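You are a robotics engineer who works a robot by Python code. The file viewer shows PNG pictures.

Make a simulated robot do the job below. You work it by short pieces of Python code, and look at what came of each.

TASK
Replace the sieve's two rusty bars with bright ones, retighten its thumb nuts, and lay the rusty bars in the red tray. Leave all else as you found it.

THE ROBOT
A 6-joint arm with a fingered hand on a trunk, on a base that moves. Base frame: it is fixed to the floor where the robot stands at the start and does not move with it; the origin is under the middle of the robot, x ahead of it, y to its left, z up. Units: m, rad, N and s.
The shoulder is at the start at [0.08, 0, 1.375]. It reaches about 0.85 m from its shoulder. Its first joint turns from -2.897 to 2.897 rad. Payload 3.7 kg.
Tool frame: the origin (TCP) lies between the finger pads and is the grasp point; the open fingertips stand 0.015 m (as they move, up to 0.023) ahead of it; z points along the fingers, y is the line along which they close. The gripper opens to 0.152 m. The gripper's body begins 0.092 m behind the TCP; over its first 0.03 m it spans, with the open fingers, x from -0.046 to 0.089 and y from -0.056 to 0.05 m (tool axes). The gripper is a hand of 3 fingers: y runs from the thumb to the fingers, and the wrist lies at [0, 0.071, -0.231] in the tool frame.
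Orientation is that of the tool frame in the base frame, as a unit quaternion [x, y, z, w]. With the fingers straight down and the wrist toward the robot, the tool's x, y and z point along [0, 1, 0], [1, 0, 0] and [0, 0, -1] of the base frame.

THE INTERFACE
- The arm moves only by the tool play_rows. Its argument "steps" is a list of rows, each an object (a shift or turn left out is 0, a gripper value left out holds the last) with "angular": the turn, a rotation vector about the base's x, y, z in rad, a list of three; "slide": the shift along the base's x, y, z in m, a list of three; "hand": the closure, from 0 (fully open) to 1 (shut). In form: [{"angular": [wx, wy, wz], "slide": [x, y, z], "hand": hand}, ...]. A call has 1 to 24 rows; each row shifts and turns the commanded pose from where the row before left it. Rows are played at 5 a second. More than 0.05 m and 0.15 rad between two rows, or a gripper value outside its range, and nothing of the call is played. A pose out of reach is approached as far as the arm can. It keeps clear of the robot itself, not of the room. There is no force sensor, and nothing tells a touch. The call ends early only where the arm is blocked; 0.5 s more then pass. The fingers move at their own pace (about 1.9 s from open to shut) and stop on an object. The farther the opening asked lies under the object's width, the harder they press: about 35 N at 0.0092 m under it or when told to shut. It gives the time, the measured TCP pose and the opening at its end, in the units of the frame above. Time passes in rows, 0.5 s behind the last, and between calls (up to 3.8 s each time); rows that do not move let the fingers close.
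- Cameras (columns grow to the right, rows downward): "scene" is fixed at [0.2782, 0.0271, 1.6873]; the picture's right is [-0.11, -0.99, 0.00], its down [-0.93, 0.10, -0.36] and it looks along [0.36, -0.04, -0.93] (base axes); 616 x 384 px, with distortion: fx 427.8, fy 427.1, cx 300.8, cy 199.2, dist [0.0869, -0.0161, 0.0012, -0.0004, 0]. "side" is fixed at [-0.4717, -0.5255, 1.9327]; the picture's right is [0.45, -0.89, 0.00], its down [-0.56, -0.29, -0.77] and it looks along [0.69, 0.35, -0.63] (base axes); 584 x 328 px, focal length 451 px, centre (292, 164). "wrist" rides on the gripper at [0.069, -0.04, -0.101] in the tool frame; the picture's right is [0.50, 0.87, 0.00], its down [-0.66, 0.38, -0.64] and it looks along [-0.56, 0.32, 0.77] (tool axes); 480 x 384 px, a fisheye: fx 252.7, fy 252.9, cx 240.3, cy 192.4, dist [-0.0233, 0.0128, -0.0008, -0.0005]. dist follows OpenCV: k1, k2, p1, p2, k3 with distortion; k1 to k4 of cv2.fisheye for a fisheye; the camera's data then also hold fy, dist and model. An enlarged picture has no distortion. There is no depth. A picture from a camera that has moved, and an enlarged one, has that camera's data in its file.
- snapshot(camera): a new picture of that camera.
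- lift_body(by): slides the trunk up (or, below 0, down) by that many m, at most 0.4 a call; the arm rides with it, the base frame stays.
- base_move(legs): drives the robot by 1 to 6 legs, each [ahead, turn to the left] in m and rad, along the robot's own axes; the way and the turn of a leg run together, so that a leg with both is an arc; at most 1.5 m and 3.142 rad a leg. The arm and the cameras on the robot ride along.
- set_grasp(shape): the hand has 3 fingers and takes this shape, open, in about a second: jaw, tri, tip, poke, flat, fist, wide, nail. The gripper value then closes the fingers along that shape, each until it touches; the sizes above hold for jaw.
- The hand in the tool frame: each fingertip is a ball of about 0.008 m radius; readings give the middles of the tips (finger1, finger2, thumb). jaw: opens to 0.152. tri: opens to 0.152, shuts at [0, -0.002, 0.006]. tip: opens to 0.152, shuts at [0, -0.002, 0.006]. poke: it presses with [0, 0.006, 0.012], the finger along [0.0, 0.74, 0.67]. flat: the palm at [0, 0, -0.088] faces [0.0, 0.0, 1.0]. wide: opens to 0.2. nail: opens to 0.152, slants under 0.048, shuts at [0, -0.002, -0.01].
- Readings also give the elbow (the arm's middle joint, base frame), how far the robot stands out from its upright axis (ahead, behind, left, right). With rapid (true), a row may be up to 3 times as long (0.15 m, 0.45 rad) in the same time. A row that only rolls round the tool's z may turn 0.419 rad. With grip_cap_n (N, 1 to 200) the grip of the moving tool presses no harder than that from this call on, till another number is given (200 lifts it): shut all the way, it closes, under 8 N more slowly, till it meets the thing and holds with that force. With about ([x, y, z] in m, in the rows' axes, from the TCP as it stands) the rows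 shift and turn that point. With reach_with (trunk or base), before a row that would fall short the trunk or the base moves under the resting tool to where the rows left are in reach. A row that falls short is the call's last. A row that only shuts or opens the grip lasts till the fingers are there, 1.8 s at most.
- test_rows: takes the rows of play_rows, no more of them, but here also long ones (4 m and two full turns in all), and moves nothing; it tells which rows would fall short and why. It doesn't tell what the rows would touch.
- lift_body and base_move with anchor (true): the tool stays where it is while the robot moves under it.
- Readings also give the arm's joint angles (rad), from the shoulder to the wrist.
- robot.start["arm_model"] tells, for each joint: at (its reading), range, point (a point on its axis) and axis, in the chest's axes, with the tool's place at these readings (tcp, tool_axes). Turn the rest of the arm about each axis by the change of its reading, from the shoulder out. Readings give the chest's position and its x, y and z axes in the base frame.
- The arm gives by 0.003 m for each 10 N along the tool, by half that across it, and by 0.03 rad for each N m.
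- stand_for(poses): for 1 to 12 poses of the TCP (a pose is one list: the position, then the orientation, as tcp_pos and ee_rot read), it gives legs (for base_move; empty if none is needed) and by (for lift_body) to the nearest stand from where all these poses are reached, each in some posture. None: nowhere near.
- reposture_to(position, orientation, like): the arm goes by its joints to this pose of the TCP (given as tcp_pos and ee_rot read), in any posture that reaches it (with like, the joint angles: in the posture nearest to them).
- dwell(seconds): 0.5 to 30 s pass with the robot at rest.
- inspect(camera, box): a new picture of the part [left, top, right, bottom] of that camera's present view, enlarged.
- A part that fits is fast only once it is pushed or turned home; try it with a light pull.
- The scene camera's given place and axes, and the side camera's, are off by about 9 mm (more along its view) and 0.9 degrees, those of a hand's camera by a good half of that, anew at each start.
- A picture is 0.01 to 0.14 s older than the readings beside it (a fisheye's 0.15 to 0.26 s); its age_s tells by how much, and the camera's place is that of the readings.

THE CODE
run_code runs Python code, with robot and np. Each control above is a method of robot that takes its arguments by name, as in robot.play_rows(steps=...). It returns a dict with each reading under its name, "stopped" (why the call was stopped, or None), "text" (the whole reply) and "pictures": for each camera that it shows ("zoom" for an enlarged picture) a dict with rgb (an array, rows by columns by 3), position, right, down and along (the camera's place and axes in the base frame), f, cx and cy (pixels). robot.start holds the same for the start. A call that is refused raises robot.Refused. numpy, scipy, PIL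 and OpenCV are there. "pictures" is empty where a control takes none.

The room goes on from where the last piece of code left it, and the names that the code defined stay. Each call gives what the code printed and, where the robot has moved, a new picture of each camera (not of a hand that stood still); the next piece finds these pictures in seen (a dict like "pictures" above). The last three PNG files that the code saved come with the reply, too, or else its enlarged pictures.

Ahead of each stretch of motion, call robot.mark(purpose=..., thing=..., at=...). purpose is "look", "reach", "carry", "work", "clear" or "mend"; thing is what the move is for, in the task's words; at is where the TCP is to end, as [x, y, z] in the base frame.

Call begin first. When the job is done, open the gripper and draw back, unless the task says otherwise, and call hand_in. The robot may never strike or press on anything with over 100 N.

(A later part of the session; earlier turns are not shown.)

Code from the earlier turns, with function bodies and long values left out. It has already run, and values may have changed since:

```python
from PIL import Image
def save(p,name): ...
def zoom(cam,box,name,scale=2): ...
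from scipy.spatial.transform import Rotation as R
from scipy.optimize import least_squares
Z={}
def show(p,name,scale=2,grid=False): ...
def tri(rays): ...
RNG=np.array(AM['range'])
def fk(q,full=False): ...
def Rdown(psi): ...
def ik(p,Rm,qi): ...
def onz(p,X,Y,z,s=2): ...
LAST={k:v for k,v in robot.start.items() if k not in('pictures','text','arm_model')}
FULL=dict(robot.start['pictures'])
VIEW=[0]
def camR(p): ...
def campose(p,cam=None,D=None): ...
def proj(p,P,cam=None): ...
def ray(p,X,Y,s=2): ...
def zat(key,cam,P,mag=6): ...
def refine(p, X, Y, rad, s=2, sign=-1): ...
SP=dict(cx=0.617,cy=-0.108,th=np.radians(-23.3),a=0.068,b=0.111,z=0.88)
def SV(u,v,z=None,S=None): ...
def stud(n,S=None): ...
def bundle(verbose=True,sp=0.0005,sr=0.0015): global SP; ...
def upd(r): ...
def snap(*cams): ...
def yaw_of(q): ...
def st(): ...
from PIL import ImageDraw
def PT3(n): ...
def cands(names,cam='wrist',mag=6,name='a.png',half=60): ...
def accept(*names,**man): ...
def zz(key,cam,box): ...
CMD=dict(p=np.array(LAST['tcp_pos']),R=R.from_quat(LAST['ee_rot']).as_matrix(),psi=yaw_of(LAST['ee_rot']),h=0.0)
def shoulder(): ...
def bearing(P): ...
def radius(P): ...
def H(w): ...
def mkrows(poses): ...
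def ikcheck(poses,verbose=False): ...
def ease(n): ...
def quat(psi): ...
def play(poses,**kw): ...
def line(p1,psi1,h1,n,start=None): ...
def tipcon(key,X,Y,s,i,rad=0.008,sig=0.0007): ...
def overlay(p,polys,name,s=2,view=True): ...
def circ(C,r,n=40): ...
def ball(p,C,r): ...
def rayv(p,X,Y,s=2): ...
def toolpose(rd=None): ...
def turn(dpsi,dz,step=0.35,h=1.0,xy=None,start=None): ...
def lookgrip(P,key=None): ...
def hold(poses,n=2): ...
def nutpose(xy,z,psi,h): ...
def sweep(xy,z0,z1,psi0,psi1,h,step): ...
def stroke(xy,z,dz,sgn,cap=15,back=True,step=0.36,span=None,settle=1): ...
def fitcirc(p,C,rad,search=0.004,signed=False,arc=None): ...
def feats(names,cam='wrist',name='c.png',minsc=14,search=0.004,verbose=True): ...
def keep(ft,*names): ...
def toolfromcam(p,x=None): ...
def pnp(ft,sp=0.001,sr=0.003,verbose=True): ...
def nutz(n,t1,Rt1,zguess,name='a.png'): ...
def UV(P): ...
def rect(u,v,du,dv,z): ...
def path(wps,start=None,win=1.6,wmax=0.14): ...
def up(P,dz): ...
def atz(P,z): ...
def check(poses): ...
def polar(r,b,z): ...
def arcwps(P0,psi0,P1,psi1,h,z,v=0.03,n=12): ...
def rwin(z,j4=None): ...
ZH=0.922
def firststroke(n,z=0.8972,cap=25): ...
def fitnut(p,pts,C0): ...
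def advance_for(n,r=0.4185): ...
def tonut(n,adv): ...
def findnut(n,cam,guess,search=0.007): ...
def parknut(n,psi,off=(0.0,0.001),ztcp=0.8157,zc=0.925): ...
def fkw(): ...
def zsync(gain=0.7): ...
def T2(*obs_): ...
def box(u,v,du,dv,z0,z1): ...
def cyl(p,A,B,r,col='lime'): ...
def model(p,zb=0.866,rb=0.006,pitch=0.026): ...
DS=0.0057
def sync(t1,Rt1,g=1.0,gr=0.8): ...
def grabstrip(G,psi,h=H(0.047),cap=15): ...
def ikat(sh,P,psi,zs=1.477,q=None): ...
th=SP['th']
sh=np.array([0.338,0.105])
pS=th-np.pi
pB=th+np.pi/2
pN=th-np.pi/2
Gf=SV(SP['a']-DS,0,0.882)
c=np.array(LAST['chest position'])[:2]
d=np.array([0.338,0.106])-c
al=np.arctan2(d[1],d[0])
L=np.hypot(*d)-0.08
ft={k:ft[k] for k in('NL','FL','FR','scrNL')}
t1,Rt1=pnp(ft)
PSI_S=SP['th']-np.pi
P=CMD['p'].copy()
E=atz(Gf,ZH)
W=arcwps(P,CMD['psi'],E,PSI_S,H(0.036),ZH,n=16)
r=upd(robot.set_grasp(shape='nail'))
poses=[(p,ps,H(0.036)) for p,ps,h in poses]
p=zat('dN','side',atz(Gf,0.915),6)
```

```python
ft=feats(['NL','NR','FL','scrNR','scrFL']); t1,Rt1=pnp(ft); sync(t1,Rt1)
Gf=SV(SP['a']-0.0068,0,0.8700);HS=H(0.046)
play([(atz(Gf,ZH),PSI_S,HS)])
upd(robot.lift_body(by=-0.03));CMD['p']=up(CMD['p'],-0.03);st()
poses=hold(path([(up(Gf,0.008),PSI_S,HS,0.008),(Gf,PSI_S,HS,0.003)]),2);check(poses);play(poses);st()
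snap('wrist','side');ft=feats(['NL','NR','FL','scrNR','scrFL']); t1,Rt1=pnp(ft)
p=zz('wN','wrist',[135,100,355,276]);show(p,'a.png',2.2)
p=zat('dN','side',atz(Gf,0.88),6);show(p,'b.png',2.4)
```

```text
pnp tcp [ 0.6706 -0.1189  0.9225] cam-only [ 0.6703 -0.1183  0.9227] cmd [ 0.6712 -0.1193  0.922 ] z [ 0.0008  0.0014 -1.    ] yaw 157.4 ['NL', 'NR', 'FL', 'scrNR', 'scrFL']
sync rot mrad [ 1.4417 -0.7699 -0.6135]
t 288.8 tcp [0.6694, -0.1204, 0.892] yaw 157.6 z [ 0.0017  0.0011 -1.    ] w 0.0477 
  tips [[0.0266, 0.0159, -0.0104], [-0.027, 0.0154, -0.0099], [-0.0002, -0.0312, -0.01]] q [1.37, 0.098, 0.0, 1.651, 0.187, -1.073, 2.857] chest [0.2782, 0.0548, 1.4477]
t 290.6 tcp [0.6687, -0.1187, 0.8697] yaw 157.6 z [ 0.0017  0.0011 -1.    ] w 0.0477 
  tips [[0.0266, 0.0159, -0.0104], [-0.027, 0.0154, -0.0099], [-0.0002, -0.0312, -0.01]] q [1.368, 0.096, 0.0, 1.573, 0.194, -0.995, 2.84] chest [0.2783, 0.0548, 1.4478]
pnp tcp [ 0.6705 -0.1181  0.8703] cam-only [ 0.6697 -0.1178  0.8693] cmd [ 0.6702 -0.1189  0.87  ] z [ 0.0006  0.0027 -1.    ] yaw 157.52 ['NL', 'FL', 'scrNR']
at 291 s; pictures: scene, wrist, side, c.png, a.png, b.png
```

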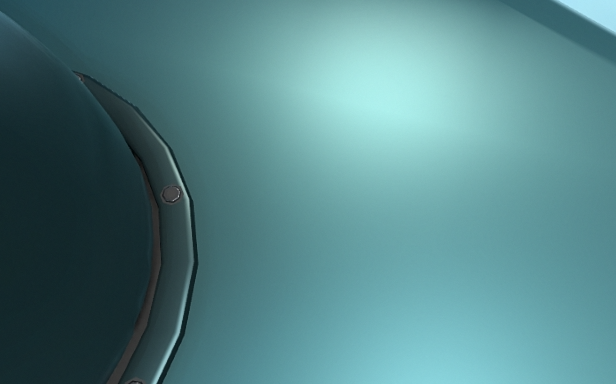

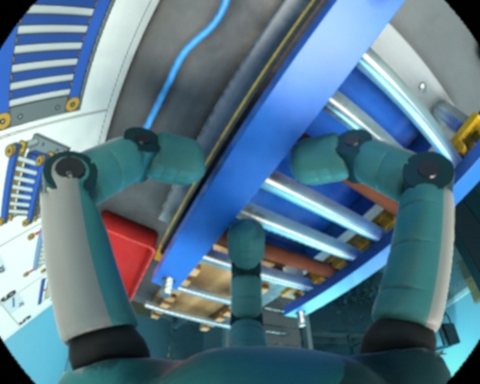

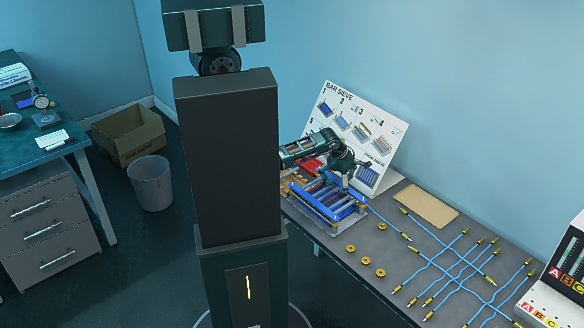

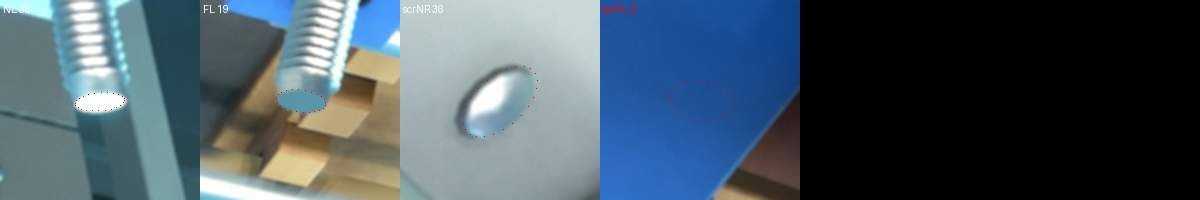

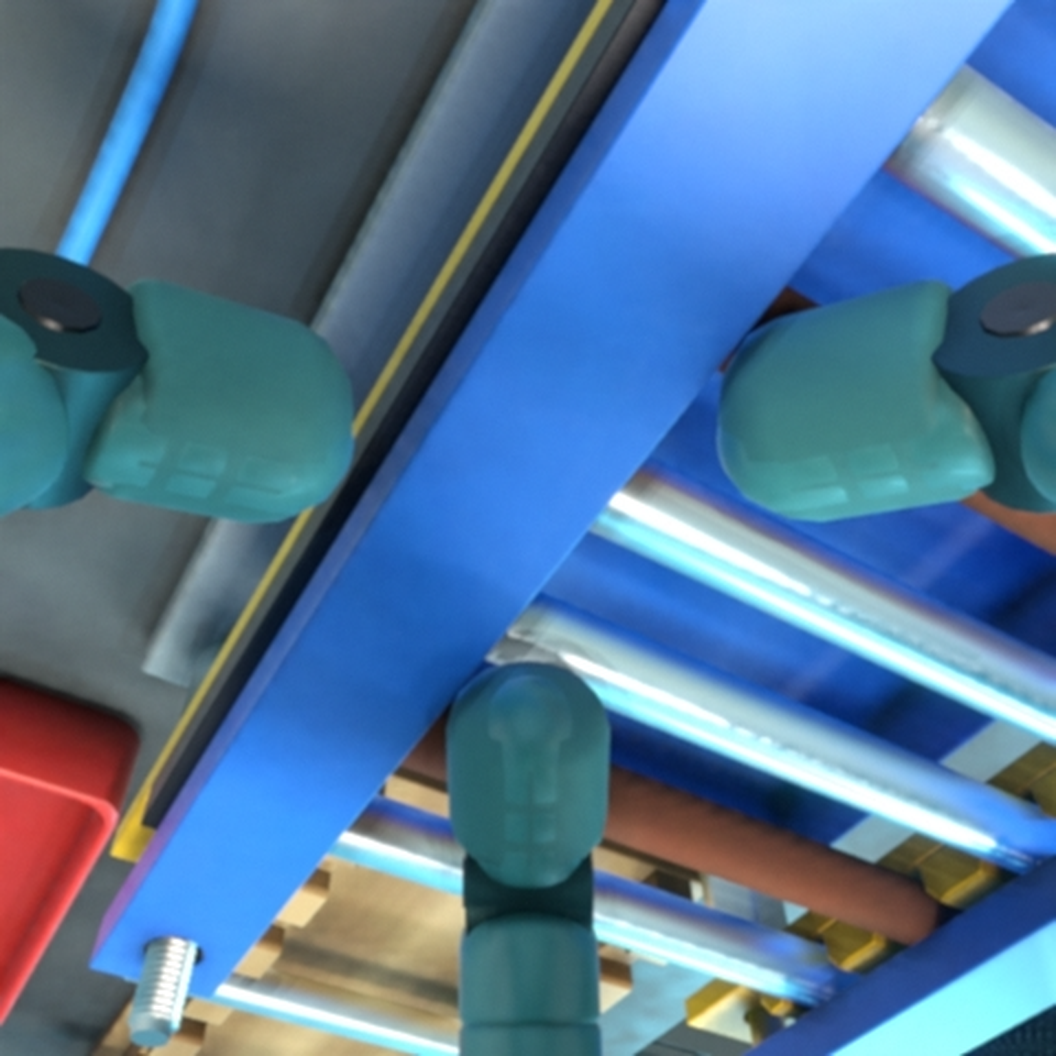

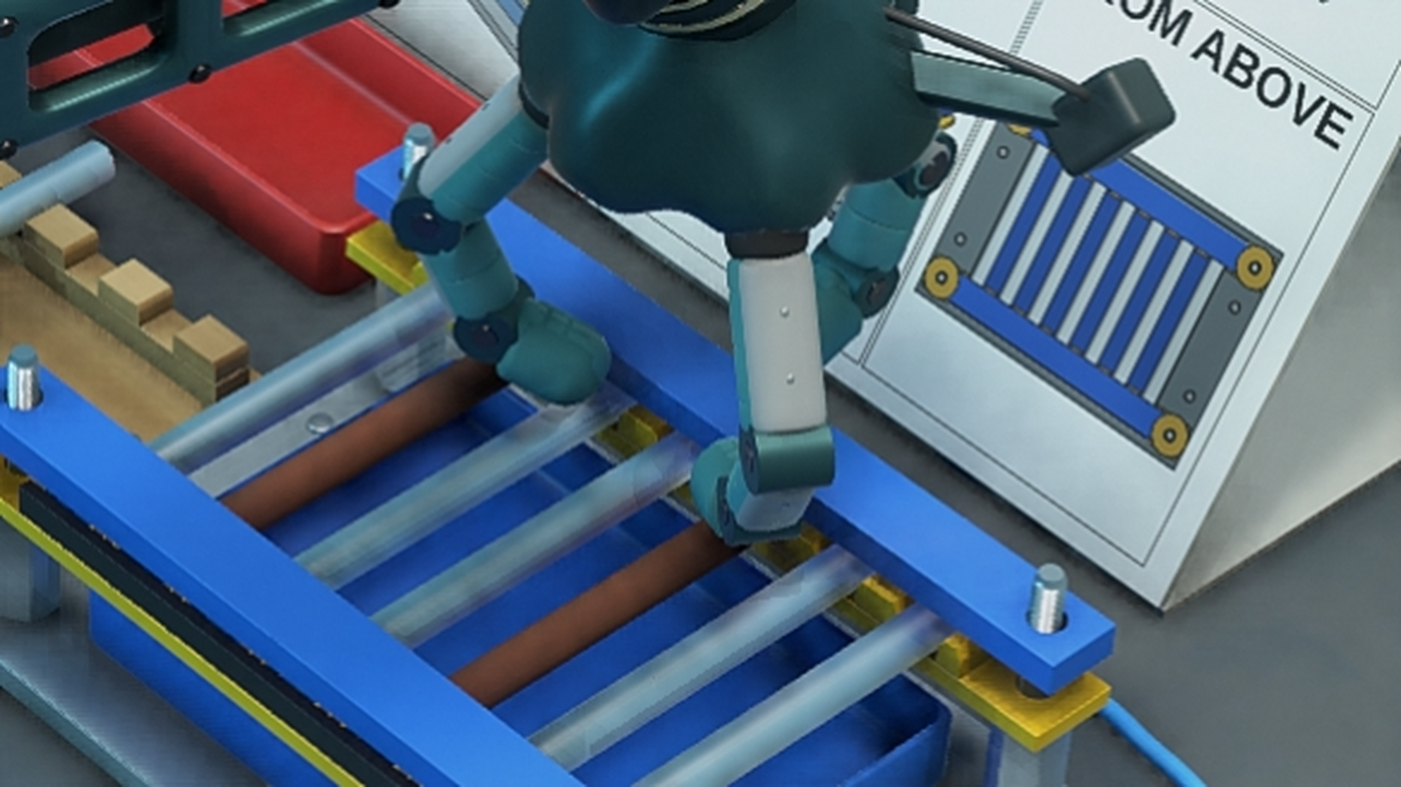

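```python
G2=atz(Gf,0.8675)
play([(G2,PSI_S,HS),(G2,PSI_S,HS),(G2,PSI_S,1.0),(G2,PSI_S,1.0)],grip_cap_n=8);st()
snap('wrist');ft=feats(['NL','FL']); t1,Rt1=pnp(ft)
p=zz('wN','wrist',[135,100,355,276]);show(p,'c.png',2)
robot.mark(purpose='carry',thing='far clamp strip (set aside on the table)',at=[float(x) for x in SV(0.030-DS,-0.253,0.802)])
play(hold([(up(G2,d),PSI_S,1.0) for d in(0.002,0.005,0.008)],2));st()
snap('wrist','side');p=zz('wN2','wrist',[135,100,355,276]);show(p,'a.png',2)
p=zat('dN','side',atz(Gf,0.88),6);show(p,'b.png',2.4)
```

```text
t 292.5 tcp [0.6687, -0.1183, 0.8675] yaw 157.6 z [ 0.0006  0.0028 -1.    ] w 0.0285 
  tips [[0.0172, 0.0097, -0.011], [-0.0178, 0.0105, -0.0102], [-0.0002, -0.025, -0.0103]] q [1.368, 0.094, 0.0, 1.559, 0.195, -0.983, 2.836] chest [0.2782, 0.0548, 1.4478]
pnp tcp [ 0.6698 -0.118   0.8671] cam-only [ 0.6689 -0.1171  0.8674] cmd [ 0.6702 -0.1189  0.8675] z [-0.0021  0.0017 -1.    ] yaw 157.51 ['NL', 'FL']
t 293.7 tcp [0.6695, -0.1168, 0.8746] yaw 157.6 z [ 0.0006  0.0028 -1.    ] w 0.0268 
  tips [[0.0172, 0.0097, -0.011], [-0.0158, 0.0096, -0.0105], [-0.0002, -0.025, -0.0103]] q [1.368, 0.093, 0.0, 1.592, 0.19, -1.012, 2.845] chest [0.2779, 0.0549, 1.4478]
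at 294 s; pictures: scene, wrist, side, c.png, a.png, b.png
```

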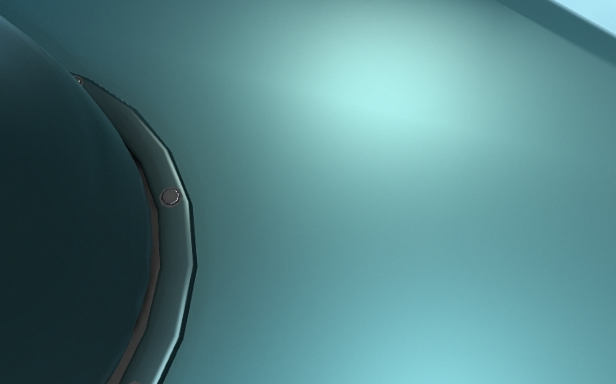

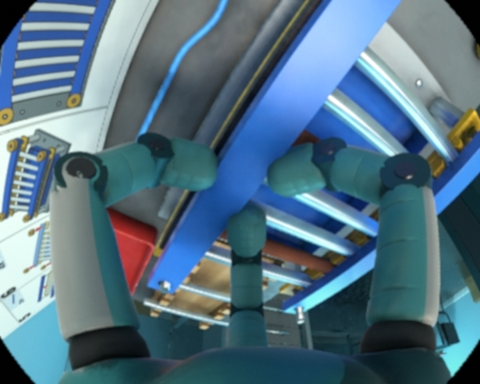

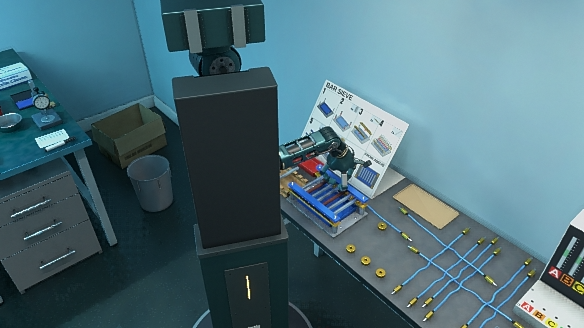

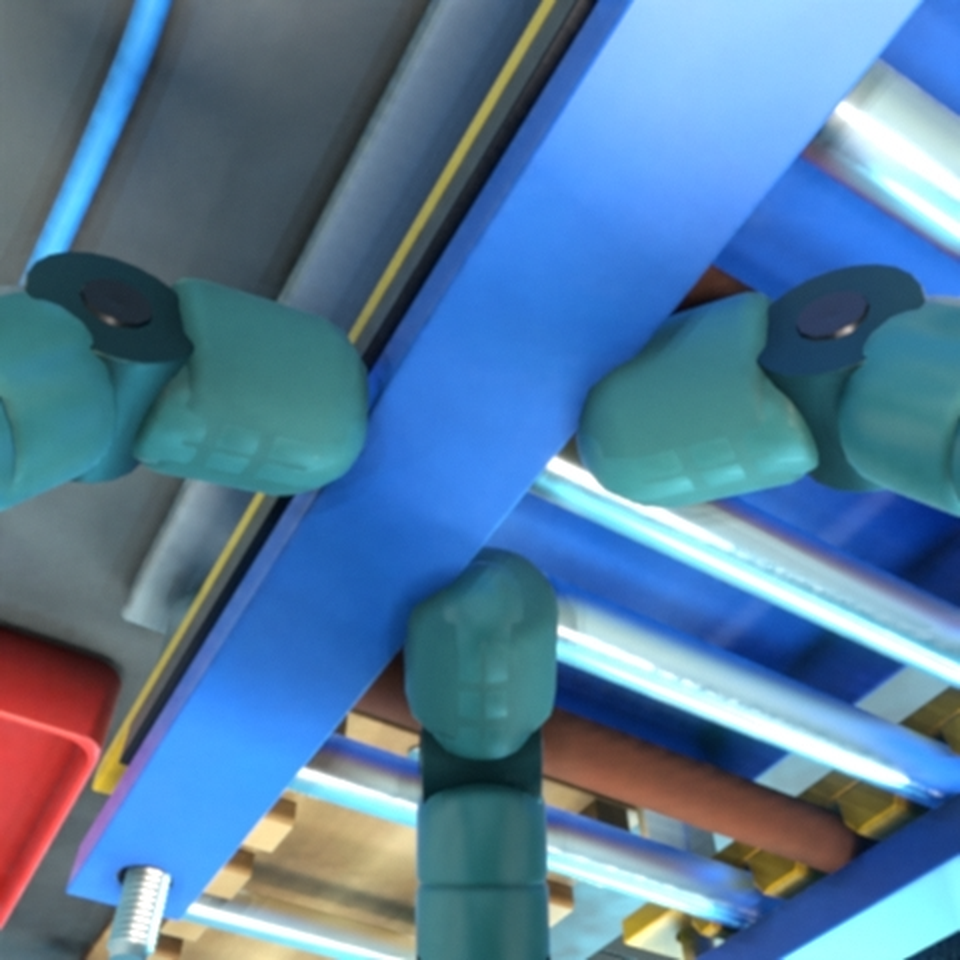

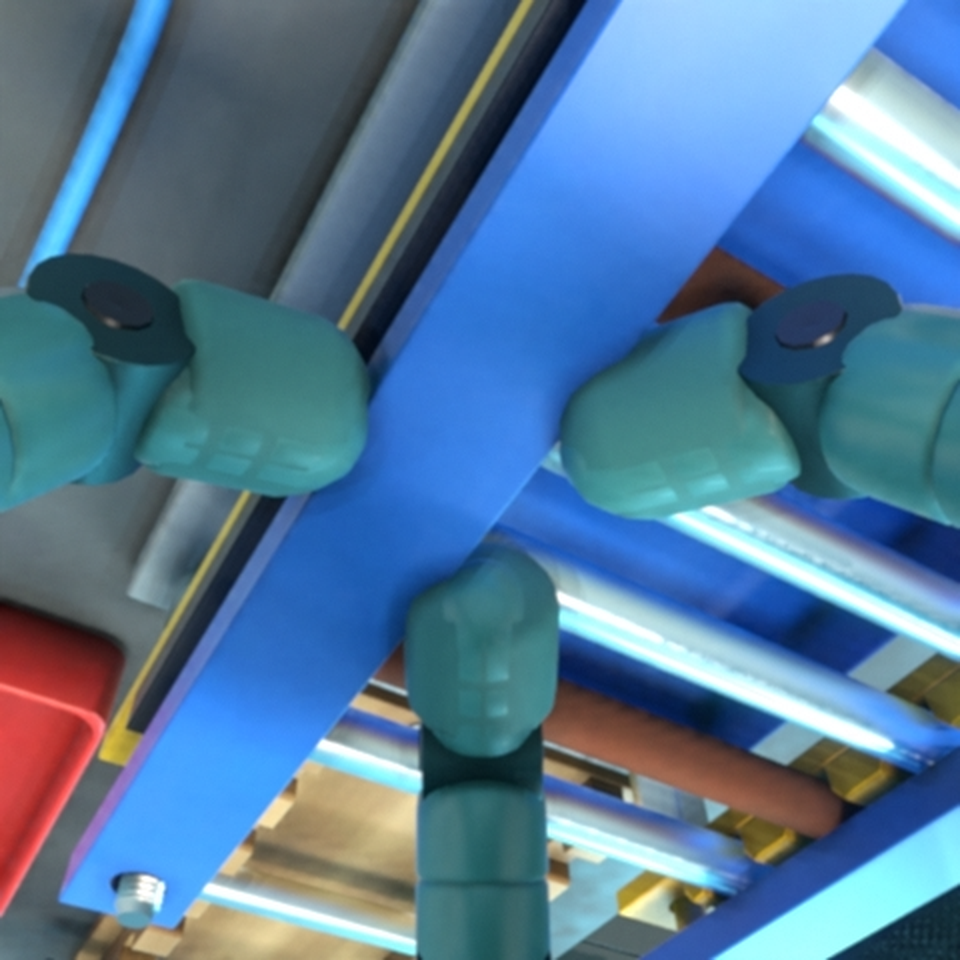

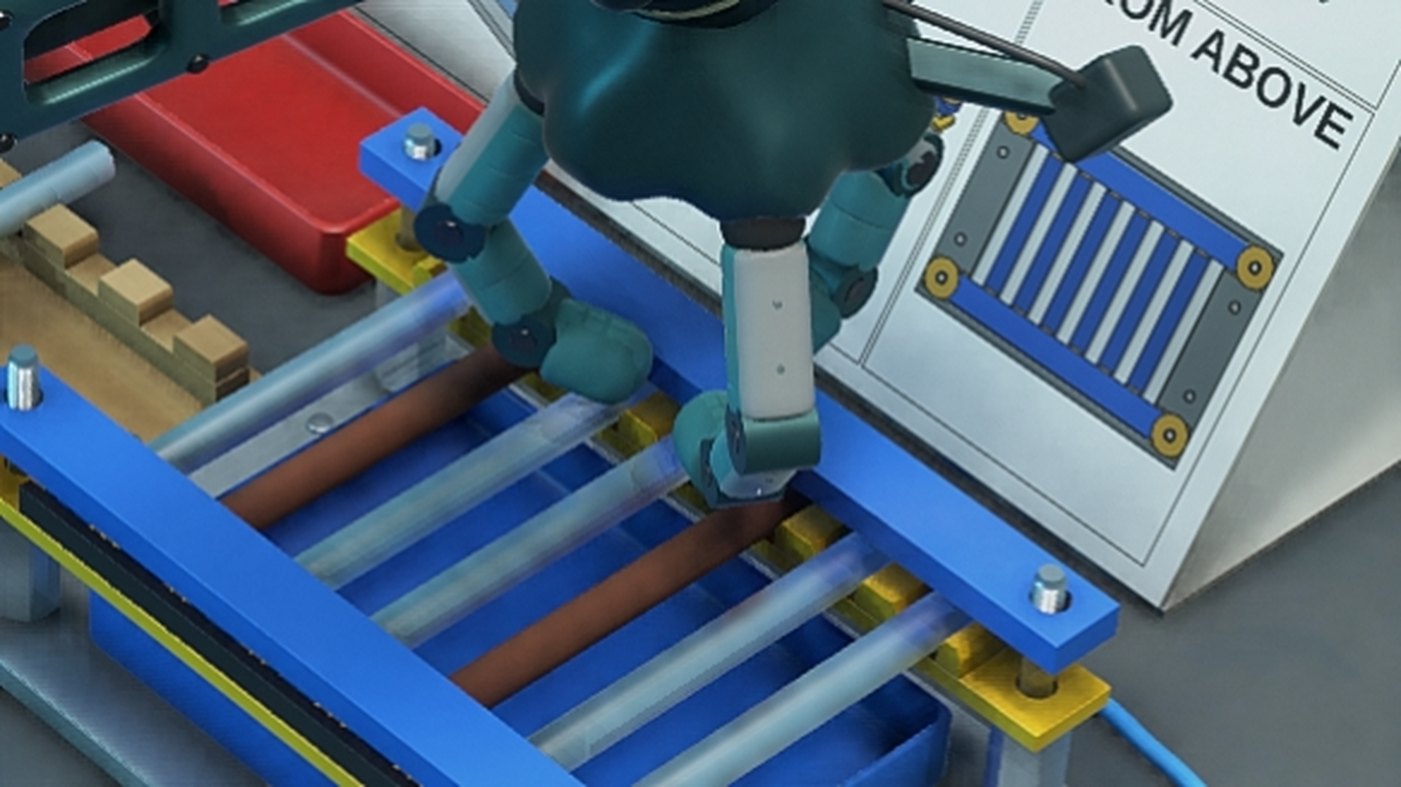

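```python
PKS=(0.005,-0.253)
def carrystrip(Gp,zc=0.903):
    p0=CMD['p'].copy()
    robot.mark(purpose='carry',thing='clamp strip (set aside on the table)',at=[float(x) for x in Gp])
    poses=hold(path([(atz(p0,0.895),PSI_S,1,0.004),(atz(p0,zc),PSI_S,1,0.008)]),0);check(poses);return poses
Gp=SV(PKS[0]-0.0068,PKS[1],0.8005)
play(hold(carrystrip(Gp),1));st()
snap('wrist','side');p=zz('wN2','wrist',[135,100,355,276]);show(p,'a.png',2)
p=zat('dN','side',atz(Gf,0.90),6);show(p,'b.png',2.4)
```

```text
t 296.0 tcp [0.6695, -0.1185, 0.9023] yaw 157.6 z [ 0.0017  0.0011 -1.    ] w 0.0264 
  tips [[0.0164, 0.0094, -0.0105], [-0.0163, 0.0092, -0.0098], [-0.0002, -0.025, -0.0103]] q [1.372, 0.099, 0.0, 1.686, 0.183, -1.112, 2.864] chest [0.2785, 0.0547, 1.4478]
at 296 s; pictures: scene, wrist, side, a.png, b.png
```

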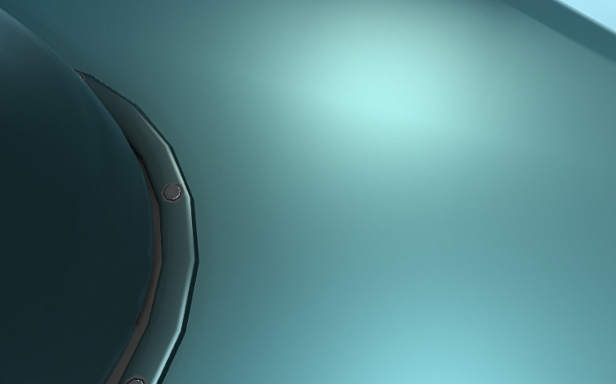

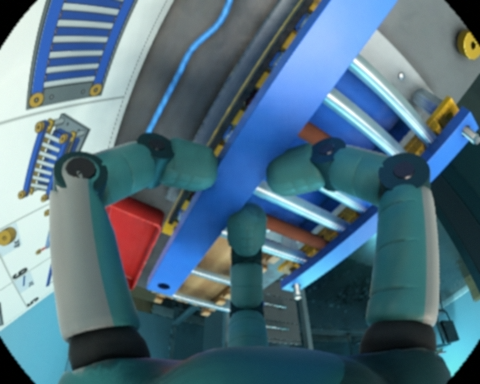

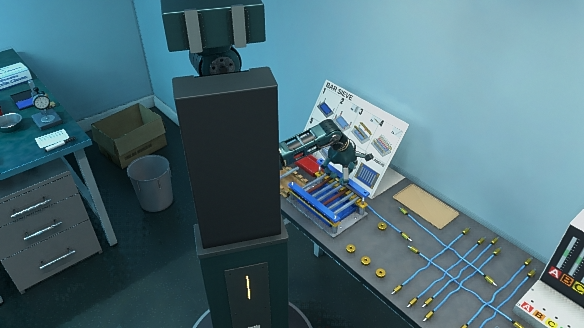

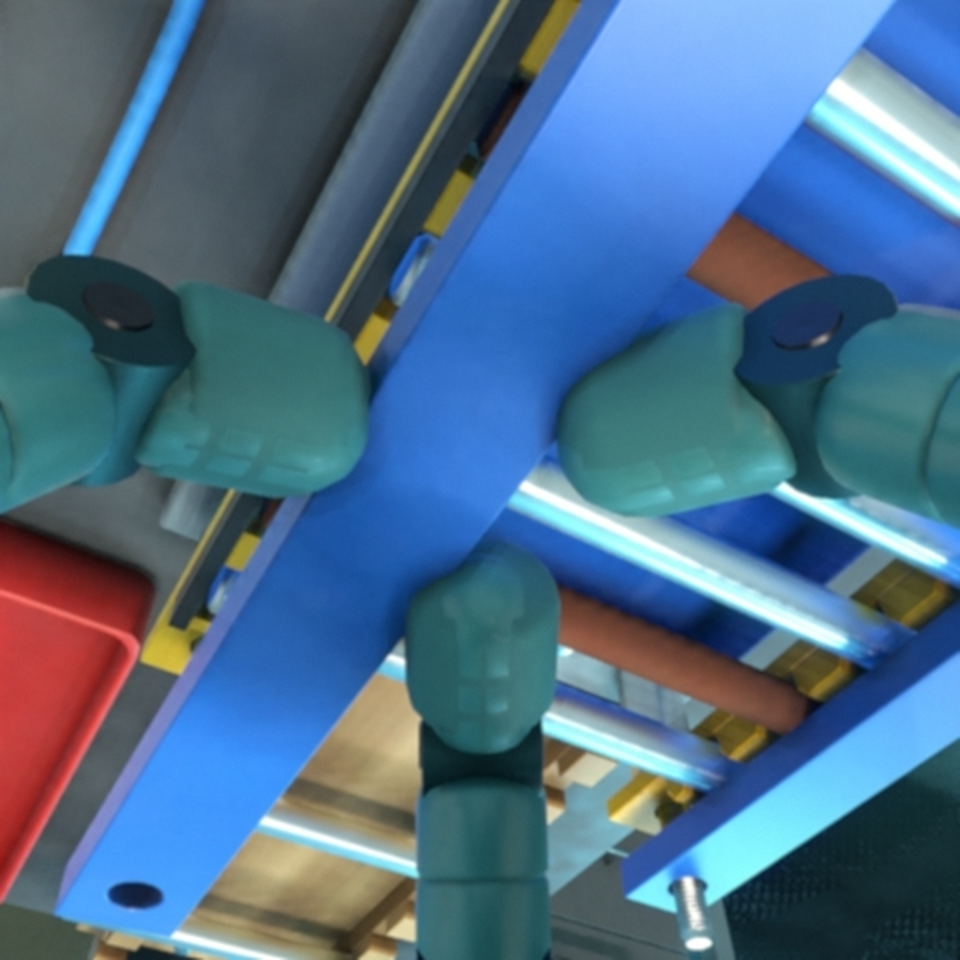

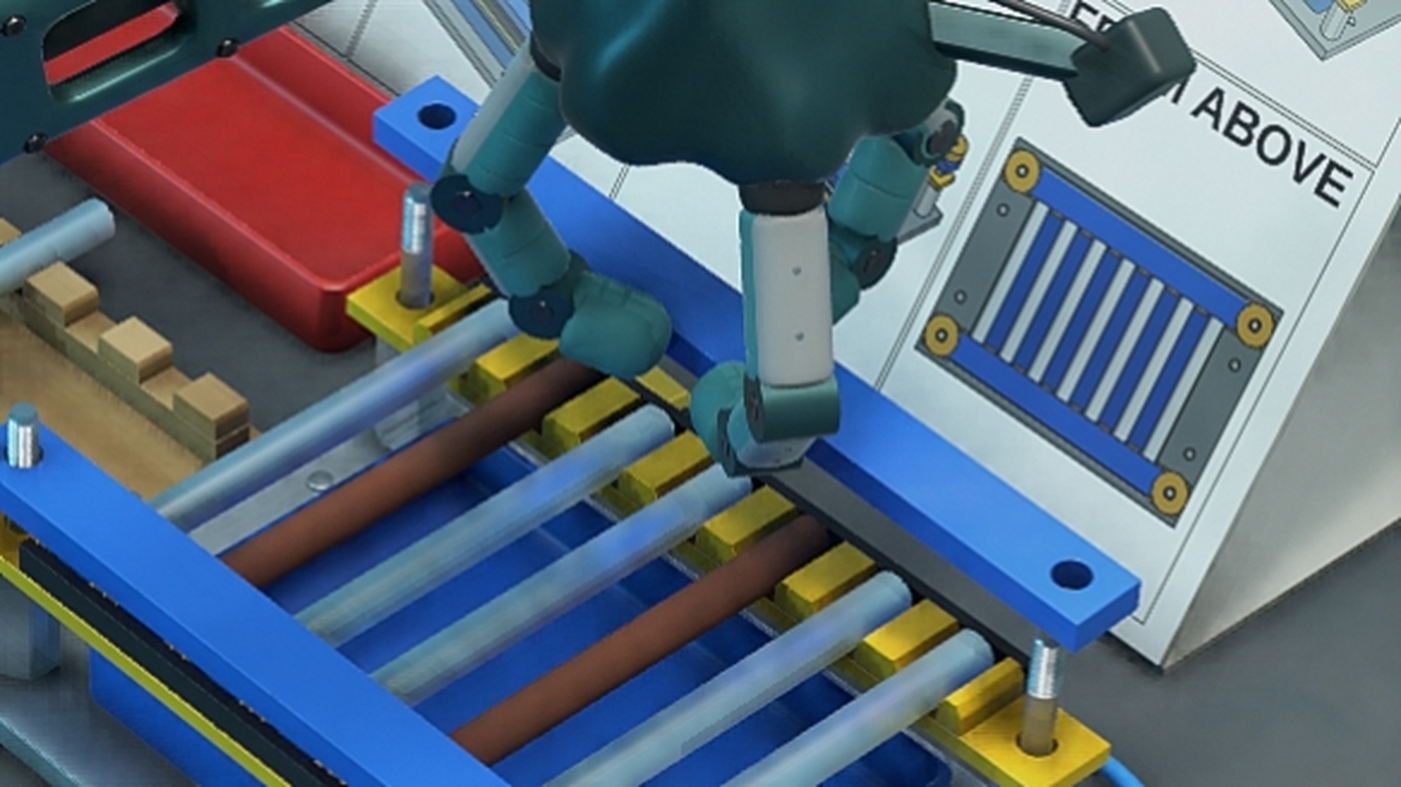

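```python
ft=feats(['NL','NR','scrNR','scrFL'],name=None); t1,Rt1=pnp(ft)
def fithole(cam,guess,rad=0.0052,search=0.006,mag=None):
    key=f'{cam}{VIEW[0]}h{len(Z)}';p=zat(key,cam,guess,mag or (6 if cam!='wrist' else 5))
    c,sc,E,k=fitcirc(p,guess,rad,search)
    h=int(k*0.02);x0=int(c[0])-h;y0=int(c[1])-h;m=300/(2*h)
    im=Image.fromarray(np.asarray(p['rgb']).astype(np.uint8)).crop((x0,y0,x0+2*h,y0+2*h)).resize((300,300),Image.LANCZOS);dr=ImageDraw.Draw(im)
    for q in E[::2]: dr.ellipse([*((q-(x0,y0))*m-0.7),*((q-(x0,y0))*m+0.7)],fill='red')
    dr.text((3,3),f'{cam} {sc:.0f}',fill='white')
    return rayv(p,c[0],c[1],1),np.asarray(im)
def strippose(C,name='a.png',wristL=True,sideL=True):
    """C: guess of the middle of the strip's top"""
    vdir=SV(0,1,0)-SV(0,0,0);L=C+vdir*SP['b'];Rr=C-vdir*SP['b'];rays=[];ims=[]
    for cam,G,i in [('side',Rr,1)]+[('side',L,0)]*sideL+[('wrist',L,0)]*wristL:
        ry,im=fithole(cam,G);rays.append((i,ry));ims.append(im)
    Image.fromarray(np.hstack(ims)).save(name)
    def ends(x):
        d=np.array([np.cos(x[3])*np.cos(x[4]),np.sin(x[3])*np.cos(x[4]),np.sin(x[4])]);return x[:3]+d*SP['b'],x[:3]-d*SP['b']
    def f(x):
        E=ends(x);return np.r_[np.concatenate([np.cross(E[i]-o,d) for i,(o,d) in rays])/0.0003,x[4]/0.03,(x[2]-C[2])/0.002]
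    s=least_squares(f,np.r_[C,SP['th']+np.pi/2,0],x_scale=[.001]*3+[.01]*2);E=ends(s.x)
    print('left',UV(E[0]),'right',UV(E[1]),'yaw err deg',round(np.degrees(s.x[3]-SP['th']-np.pi/2),2),'pitch',round(np.degrees(s.x[4]),2),'cost',round(s.cost,2))
    return s.x,E
x,E=strippose(SV(SP['a'],0,0.9165));print('centre in tool',(x[:3]-t1)@Rt1)
p0=CMD['p'].copy();Gp=SV(PKS[0]-0.0075,PKS[1],0.8005)
poses=hold(path([(atz(p0+(Gp-p0)*0.97,0.905),PSI_S,1,0.03),(atz(Gp,0.885),PSI_S,1,0.02),(up(Gp,0.012),PSI_S,1,0.022),(up(Gp,0.004),PSI_S,1,0.006)],win=2),1);check(poses);print(len(poses));play(poses);st()
snap('wrist','side')
p=zat('dN','side',Gp,4);show(p,'b.png',2.4)
```

```text
pnp tcp [ 0.6708 -0.1191  0.9025] cam-only [ 0.6703 -0.1186  0.9032] cmd [ 0.6702 -0.1189  0.903 ] z [ 0.0022  0.0004 -1.    ] yaw 157.59 ['NL', 'scrNR']
left [0.0686 0.1057 0.9175] right [ 0.068  -0.1103  0.9112] yaw err deg -0.16 pitch 1.67 cost 3.31
centre in tool [ 0.0024 -0.0084 -0.0119]
18
t 300.1 tcp [0.5162, -0.329, 0.8025] yaw 157.6 z [ 0.0006 -0.0044 -1.    ] w 0.0261 
  tips [[0.0164, 0.0094, -0.0105], [-0.0163, 0.0092, -0.0098], [-0.0002, -0.025, -0.0103]] q [2.028, 0.503, 0.0, 0.681, 0.737, -0.857, 1.824] chest [0.2785, 0.0546, 1.4478]
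at 300 s; pictures: scene, wrist, side, a.png, b.png
```

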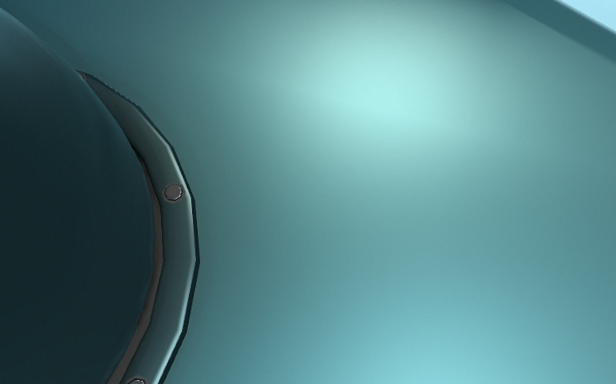

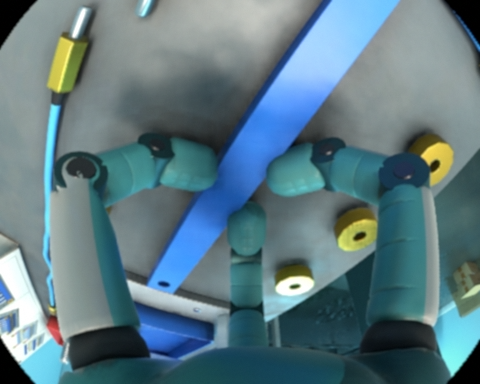

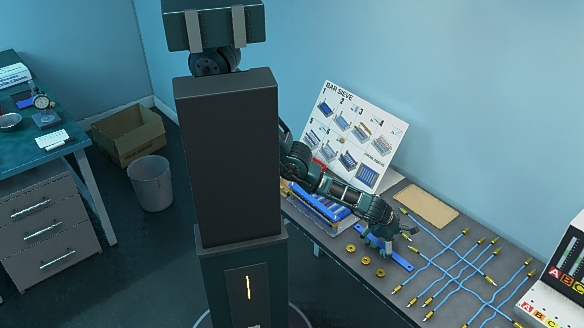

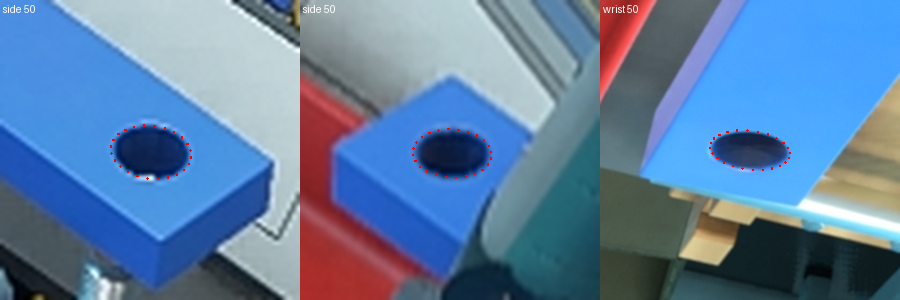

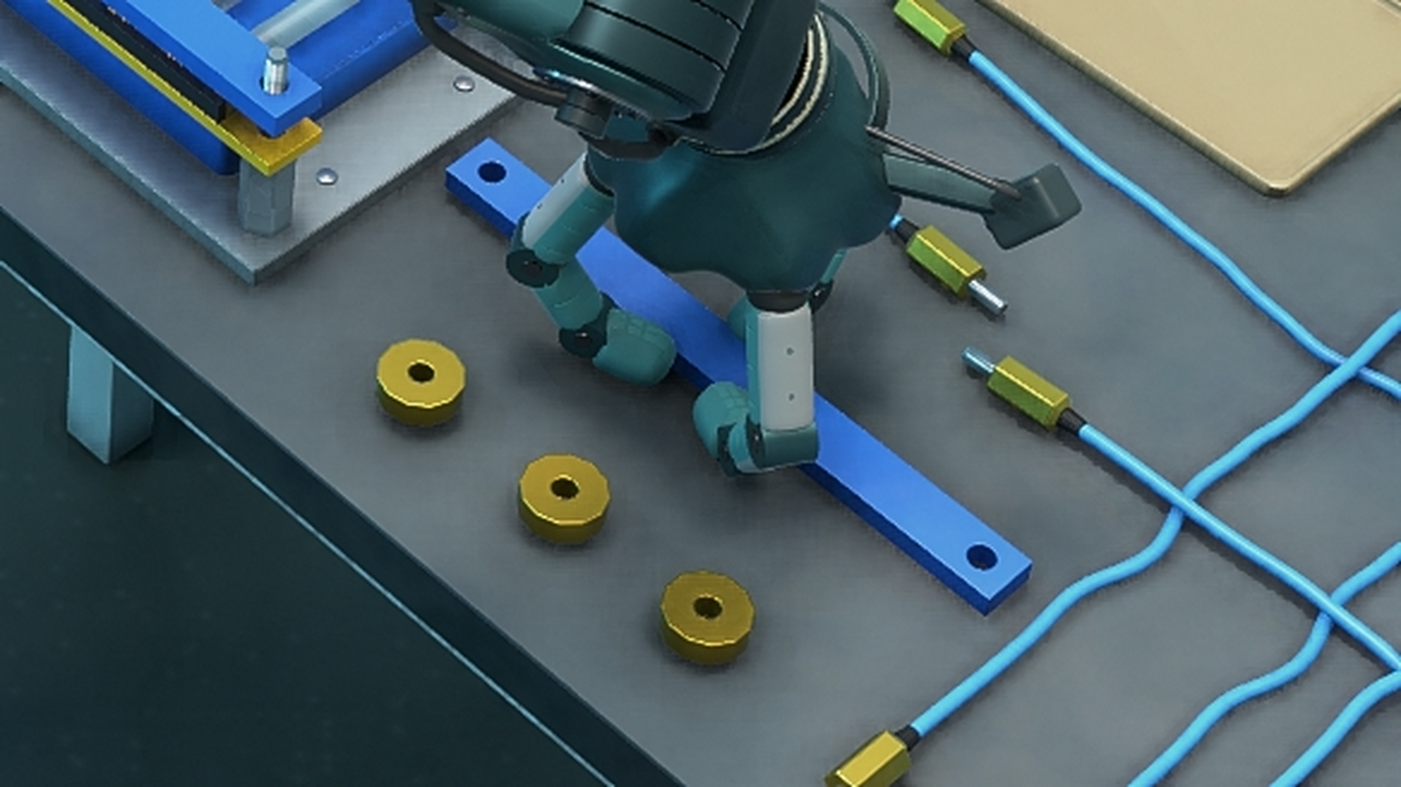

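```python
x,E=strippose(SV(PKS[0],PKS[1],0.817));print(toolfromcam(FULL['wrist'])[0],CMD['p'])
Gd=up(Gp,0.001)
play([(up(Gp,0.0025),PSI_S,1.0),(Gd,PSI_S,1.0),(Gd,PSI_S,1.0)]);st()
robot.mark(purpose='clear',thing='far clamp strip',at=[float(x) for x in up(Gd,0.05)])
play([(Gd,PSI_S,HS),(Gd,PSI_S,HS)]);st()
snap('wrist','side');xs1,Es1=strippose(SV(PKS[0],PKS[1],0.8135),name='c.png');print(toolfromcam(FULL['wrist'])[0],CMD['p'])
p=zat('dN','side',Gp,4);show(p,'b.png',2)
```

```text
left [ 0.0062 -0.1479  0.8175] right [ 0.0042 -0.3639  0.815 ] yaw err deg -0.51 pitch 0.66 cost 0.33
[ 0.5153 -0.3291  0.8041] [ 0.5161 -0.3289  0.8045]
t 301.2 tcp [0.5167, -0.3289, 0.8004] yaw 157.6 z [ 0.0006 -0.0044 -1.    ] w 0.0262 
  tips [[0.0165, 0.0086, -0.0109], [-0.0163, 0.0092, -0.0098], [-0.0002, -0.025, -0.0103]] q [2.028, 0.501, 0.0, 0.672, 0.742, -0.848, 1.815] chest [0.2784, 0.0545, 1.4478]
t 302.5 tcp [0.5163, -0.3289, 0.8002] yaw 157.6 z [ 0.0006 -0.0044 -1.    ] w 0.0468 
  tips [[0.0272, 0.0148, -0.0094], [-0.027, 0.0147, -0.011], [0.0002, -0.0322, -0.0102]] q [2.028, 0.504, 0.0, 0.667, 0.744, -0.846, 1.812] chest [0.2783, 0.0547, 1.4478]
left [ 0.0067 -0.1459  0.8117] right [ 0.0057 -0.362   0.8117] yaw err deg -0.26 pitch 0.01 cost 1.18
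[ 0.5169 -0.327   0.8005] [ 0.5161 -0.3289  0.8015]
at 303 s; pictures: scene, wrist, side, a.png, c.png, b.png
```

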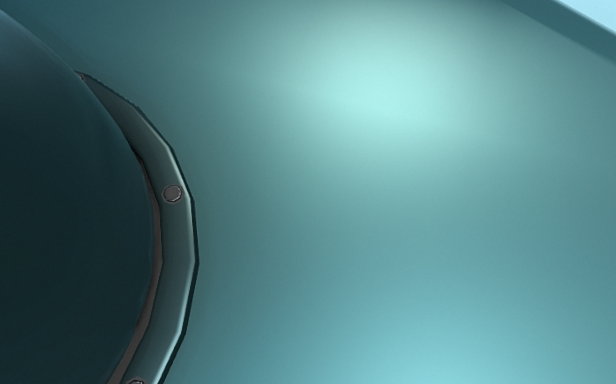

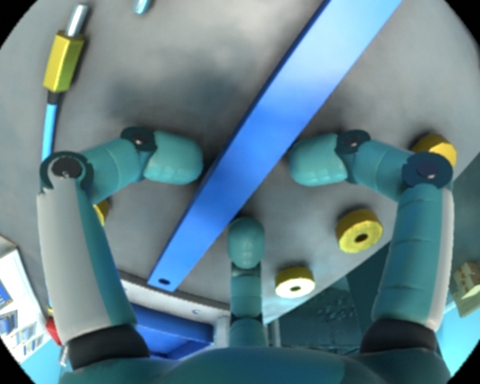

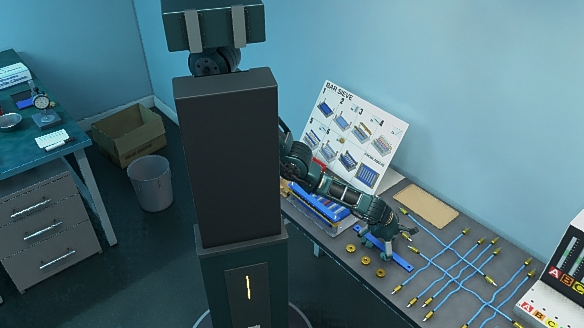

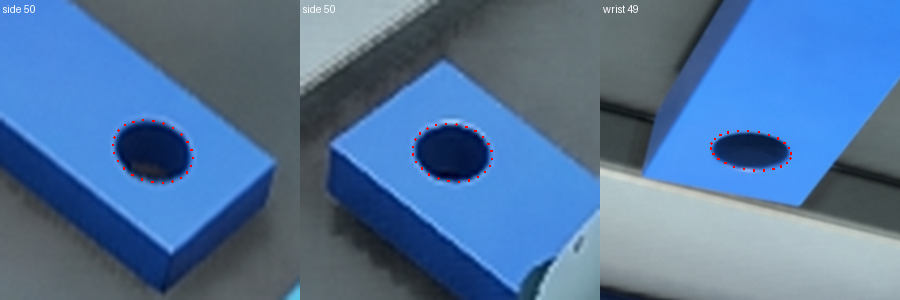

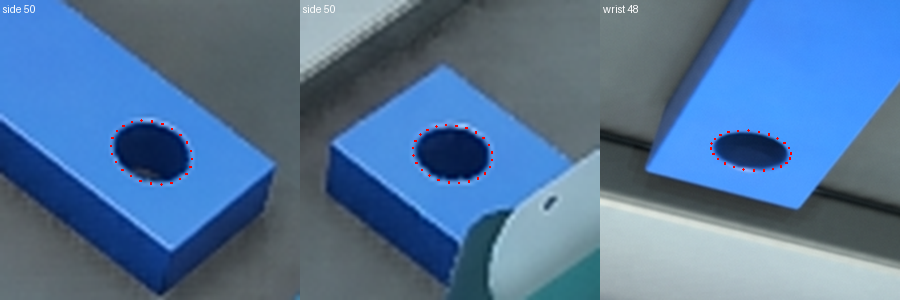

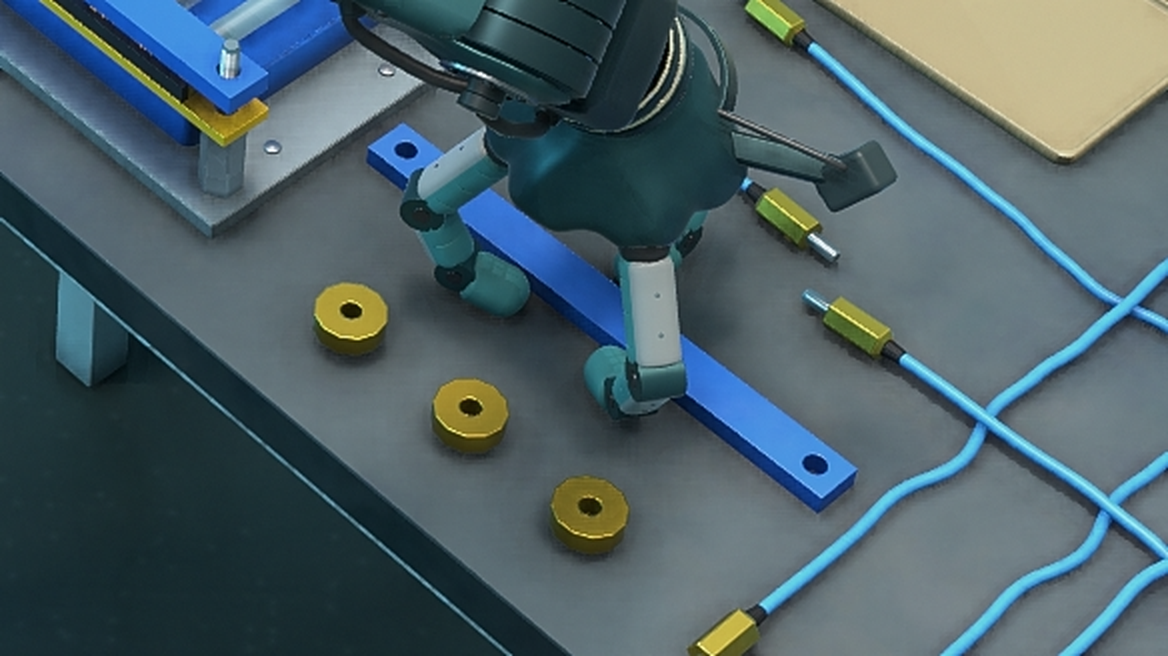

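```python
CMD['p']=up(CMD['p'],-0.0008)
Gn=SV(-SP['a']-0.0068,0,0.8678)
robot.mark(purpose='reach',thing='near clamp strip',at=[float(x) for x in Gn])
P=CMD['p'].copy()
poses=hold(path([(up(P,0.02),PSI_S,HS,0.012),(atz(P,0.905),PSI_S,HS,0.035),(atz(Gn+(P-Gn)*0.1,0.905),PSI_S,HS,0.04),(atz(Gn,0.888),PSI_S,HS,0.015)]),2);check(poses);print(len(poses));play(poses);st()
snap('wrist','side');ft=feats(['NL','NR','FL','FR','scrNR','scrFL','scrNL','scrFR','rack1','rack2']); t1,Rt1=pnp(ft)
```

```text
16
t 305.8 tcp [0.5483, -0.0683, 0.8894] yaw 157.6 z [ 0.0006 -0.0044 -1.    ] w 0.0465 
  tips [[0.0263, 0.0165, -0.0094], [-0.027, 0.0147, -0.011], [0.0002, -0.0322, -0.0102]] q [1.52, -0.272, 0.0, 2.016, 0.284, -1.103, 2.691] chest [0.2782, 0.0548, 1.4478]
pnp tcp [ 0.5492 -0.0675  0.8893] cam-only [ 0.5492 -0.0669  0.8895] cmd [ 0.5482 -0.0682  0.888 ] z [-0.0029 -0.0082 -1.    ] yaw 157.54 ['NL', 'FL', 'scrFL', 'scrNL', 'rack1', 'rack2']
at 306 s; pictures: scene, wrist, side, c.png
```

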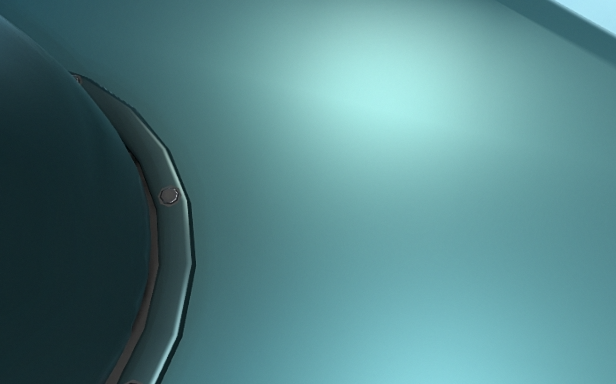

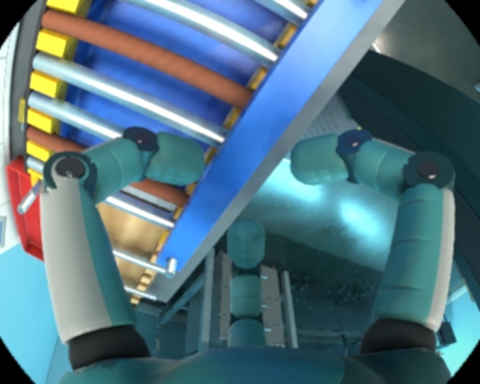

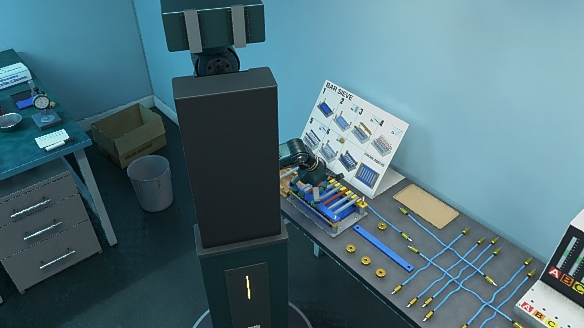

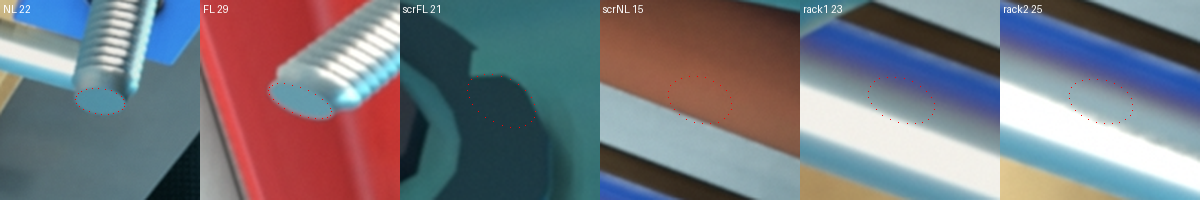

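```python
ft={k:ft[k] for k in('NL','FL')};t1,Rt1=pnp(ft);sync(t1,Rt1,0.9,0.5)
poses=path([(up(Gn,0.008),PSI_S,HS,0.008),(Gn,PSI_S,HS,0.003)])+[(Gn,PSI_S,HS),(Gn,PSI_S,1.0),(Gn,PSI_S,1.0)];check(poses);play(poses,grip_cap_n=8);st()
snap('wrist');ft=feats(['NL','FL'],name=None); t1,Rt1=pnp(ft)
Gp=SV(0.0062-0.008,-0.254,0.8105)
robot.mark(purpose='carry',thing='near clamp strip (set aside on the other)',at=[float(x) for x in Gp])
play(hold([(up(Gn,d),PSI_S,1.0) for d in(0.002,0.005,0.008)],1));st()
snap('wrist','side');p=zz('wN2','wrist',[135,100,355,276]);show(p,'a.png',2)
p=zat('dN','side',atz(Gn,0.88),6);show(p,'b.png',2.4)
```

```text
pnp tcp [ 0.5492 -0.0674  0.889 ] cam-only [ 0.5492 -0.0669  0.8895] cmd [ 0.5482 -0.0682  0.888 ] z [-0.0028 -0.0049 -1.    ] yaw 157.51 ['NL', 'FL']
sync rot mrad [-4.8713  2.8384  1.2733]
t 308.8 tcp [0.5458, -0.0697, 0.8669] yaw 157.4 z [ 0.0011  0.0055 -1.    ] w 0.0285 
  tips [[0.0161, 0.0091, -0.0085], [-0.0216, 0.0126, -0.0086], [-0.0001, -0.0273, -0.0106]] q [1.543, -0.269, 0.0, 1.927, 0.318, -1.033, 2.642] chest [0.2779, 0.0538, 1.4476]
pnp tcp [ 0.5468 -0.0686  0.8659] cam-only [ 0.5469 -0.0686  0.8658] cmd [ 0.5482 -0.0682  0.8678] z [-0.0004  0.0055 -1.    ] yaw 157.46 ['NL']
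t 310.0 tcp [0.5448, -0.0695, 0.8732] yaw 157.4 z [-0.0017  0.0061 -1.    ] w 0.023 
  tips [[0.0135, 0.0068, -0.0079], [-0.016, 0.0085, -0.0123], [0.0003, -0.026, -0.0082]] q [1.543, -0.271, 0.0, 1.957, 0.311, -1.061, 2.653] chest [0.2792, 0.0531, 1.4482]
at 310 s; pictures: scene, wrist, side, a.png, b.png
```

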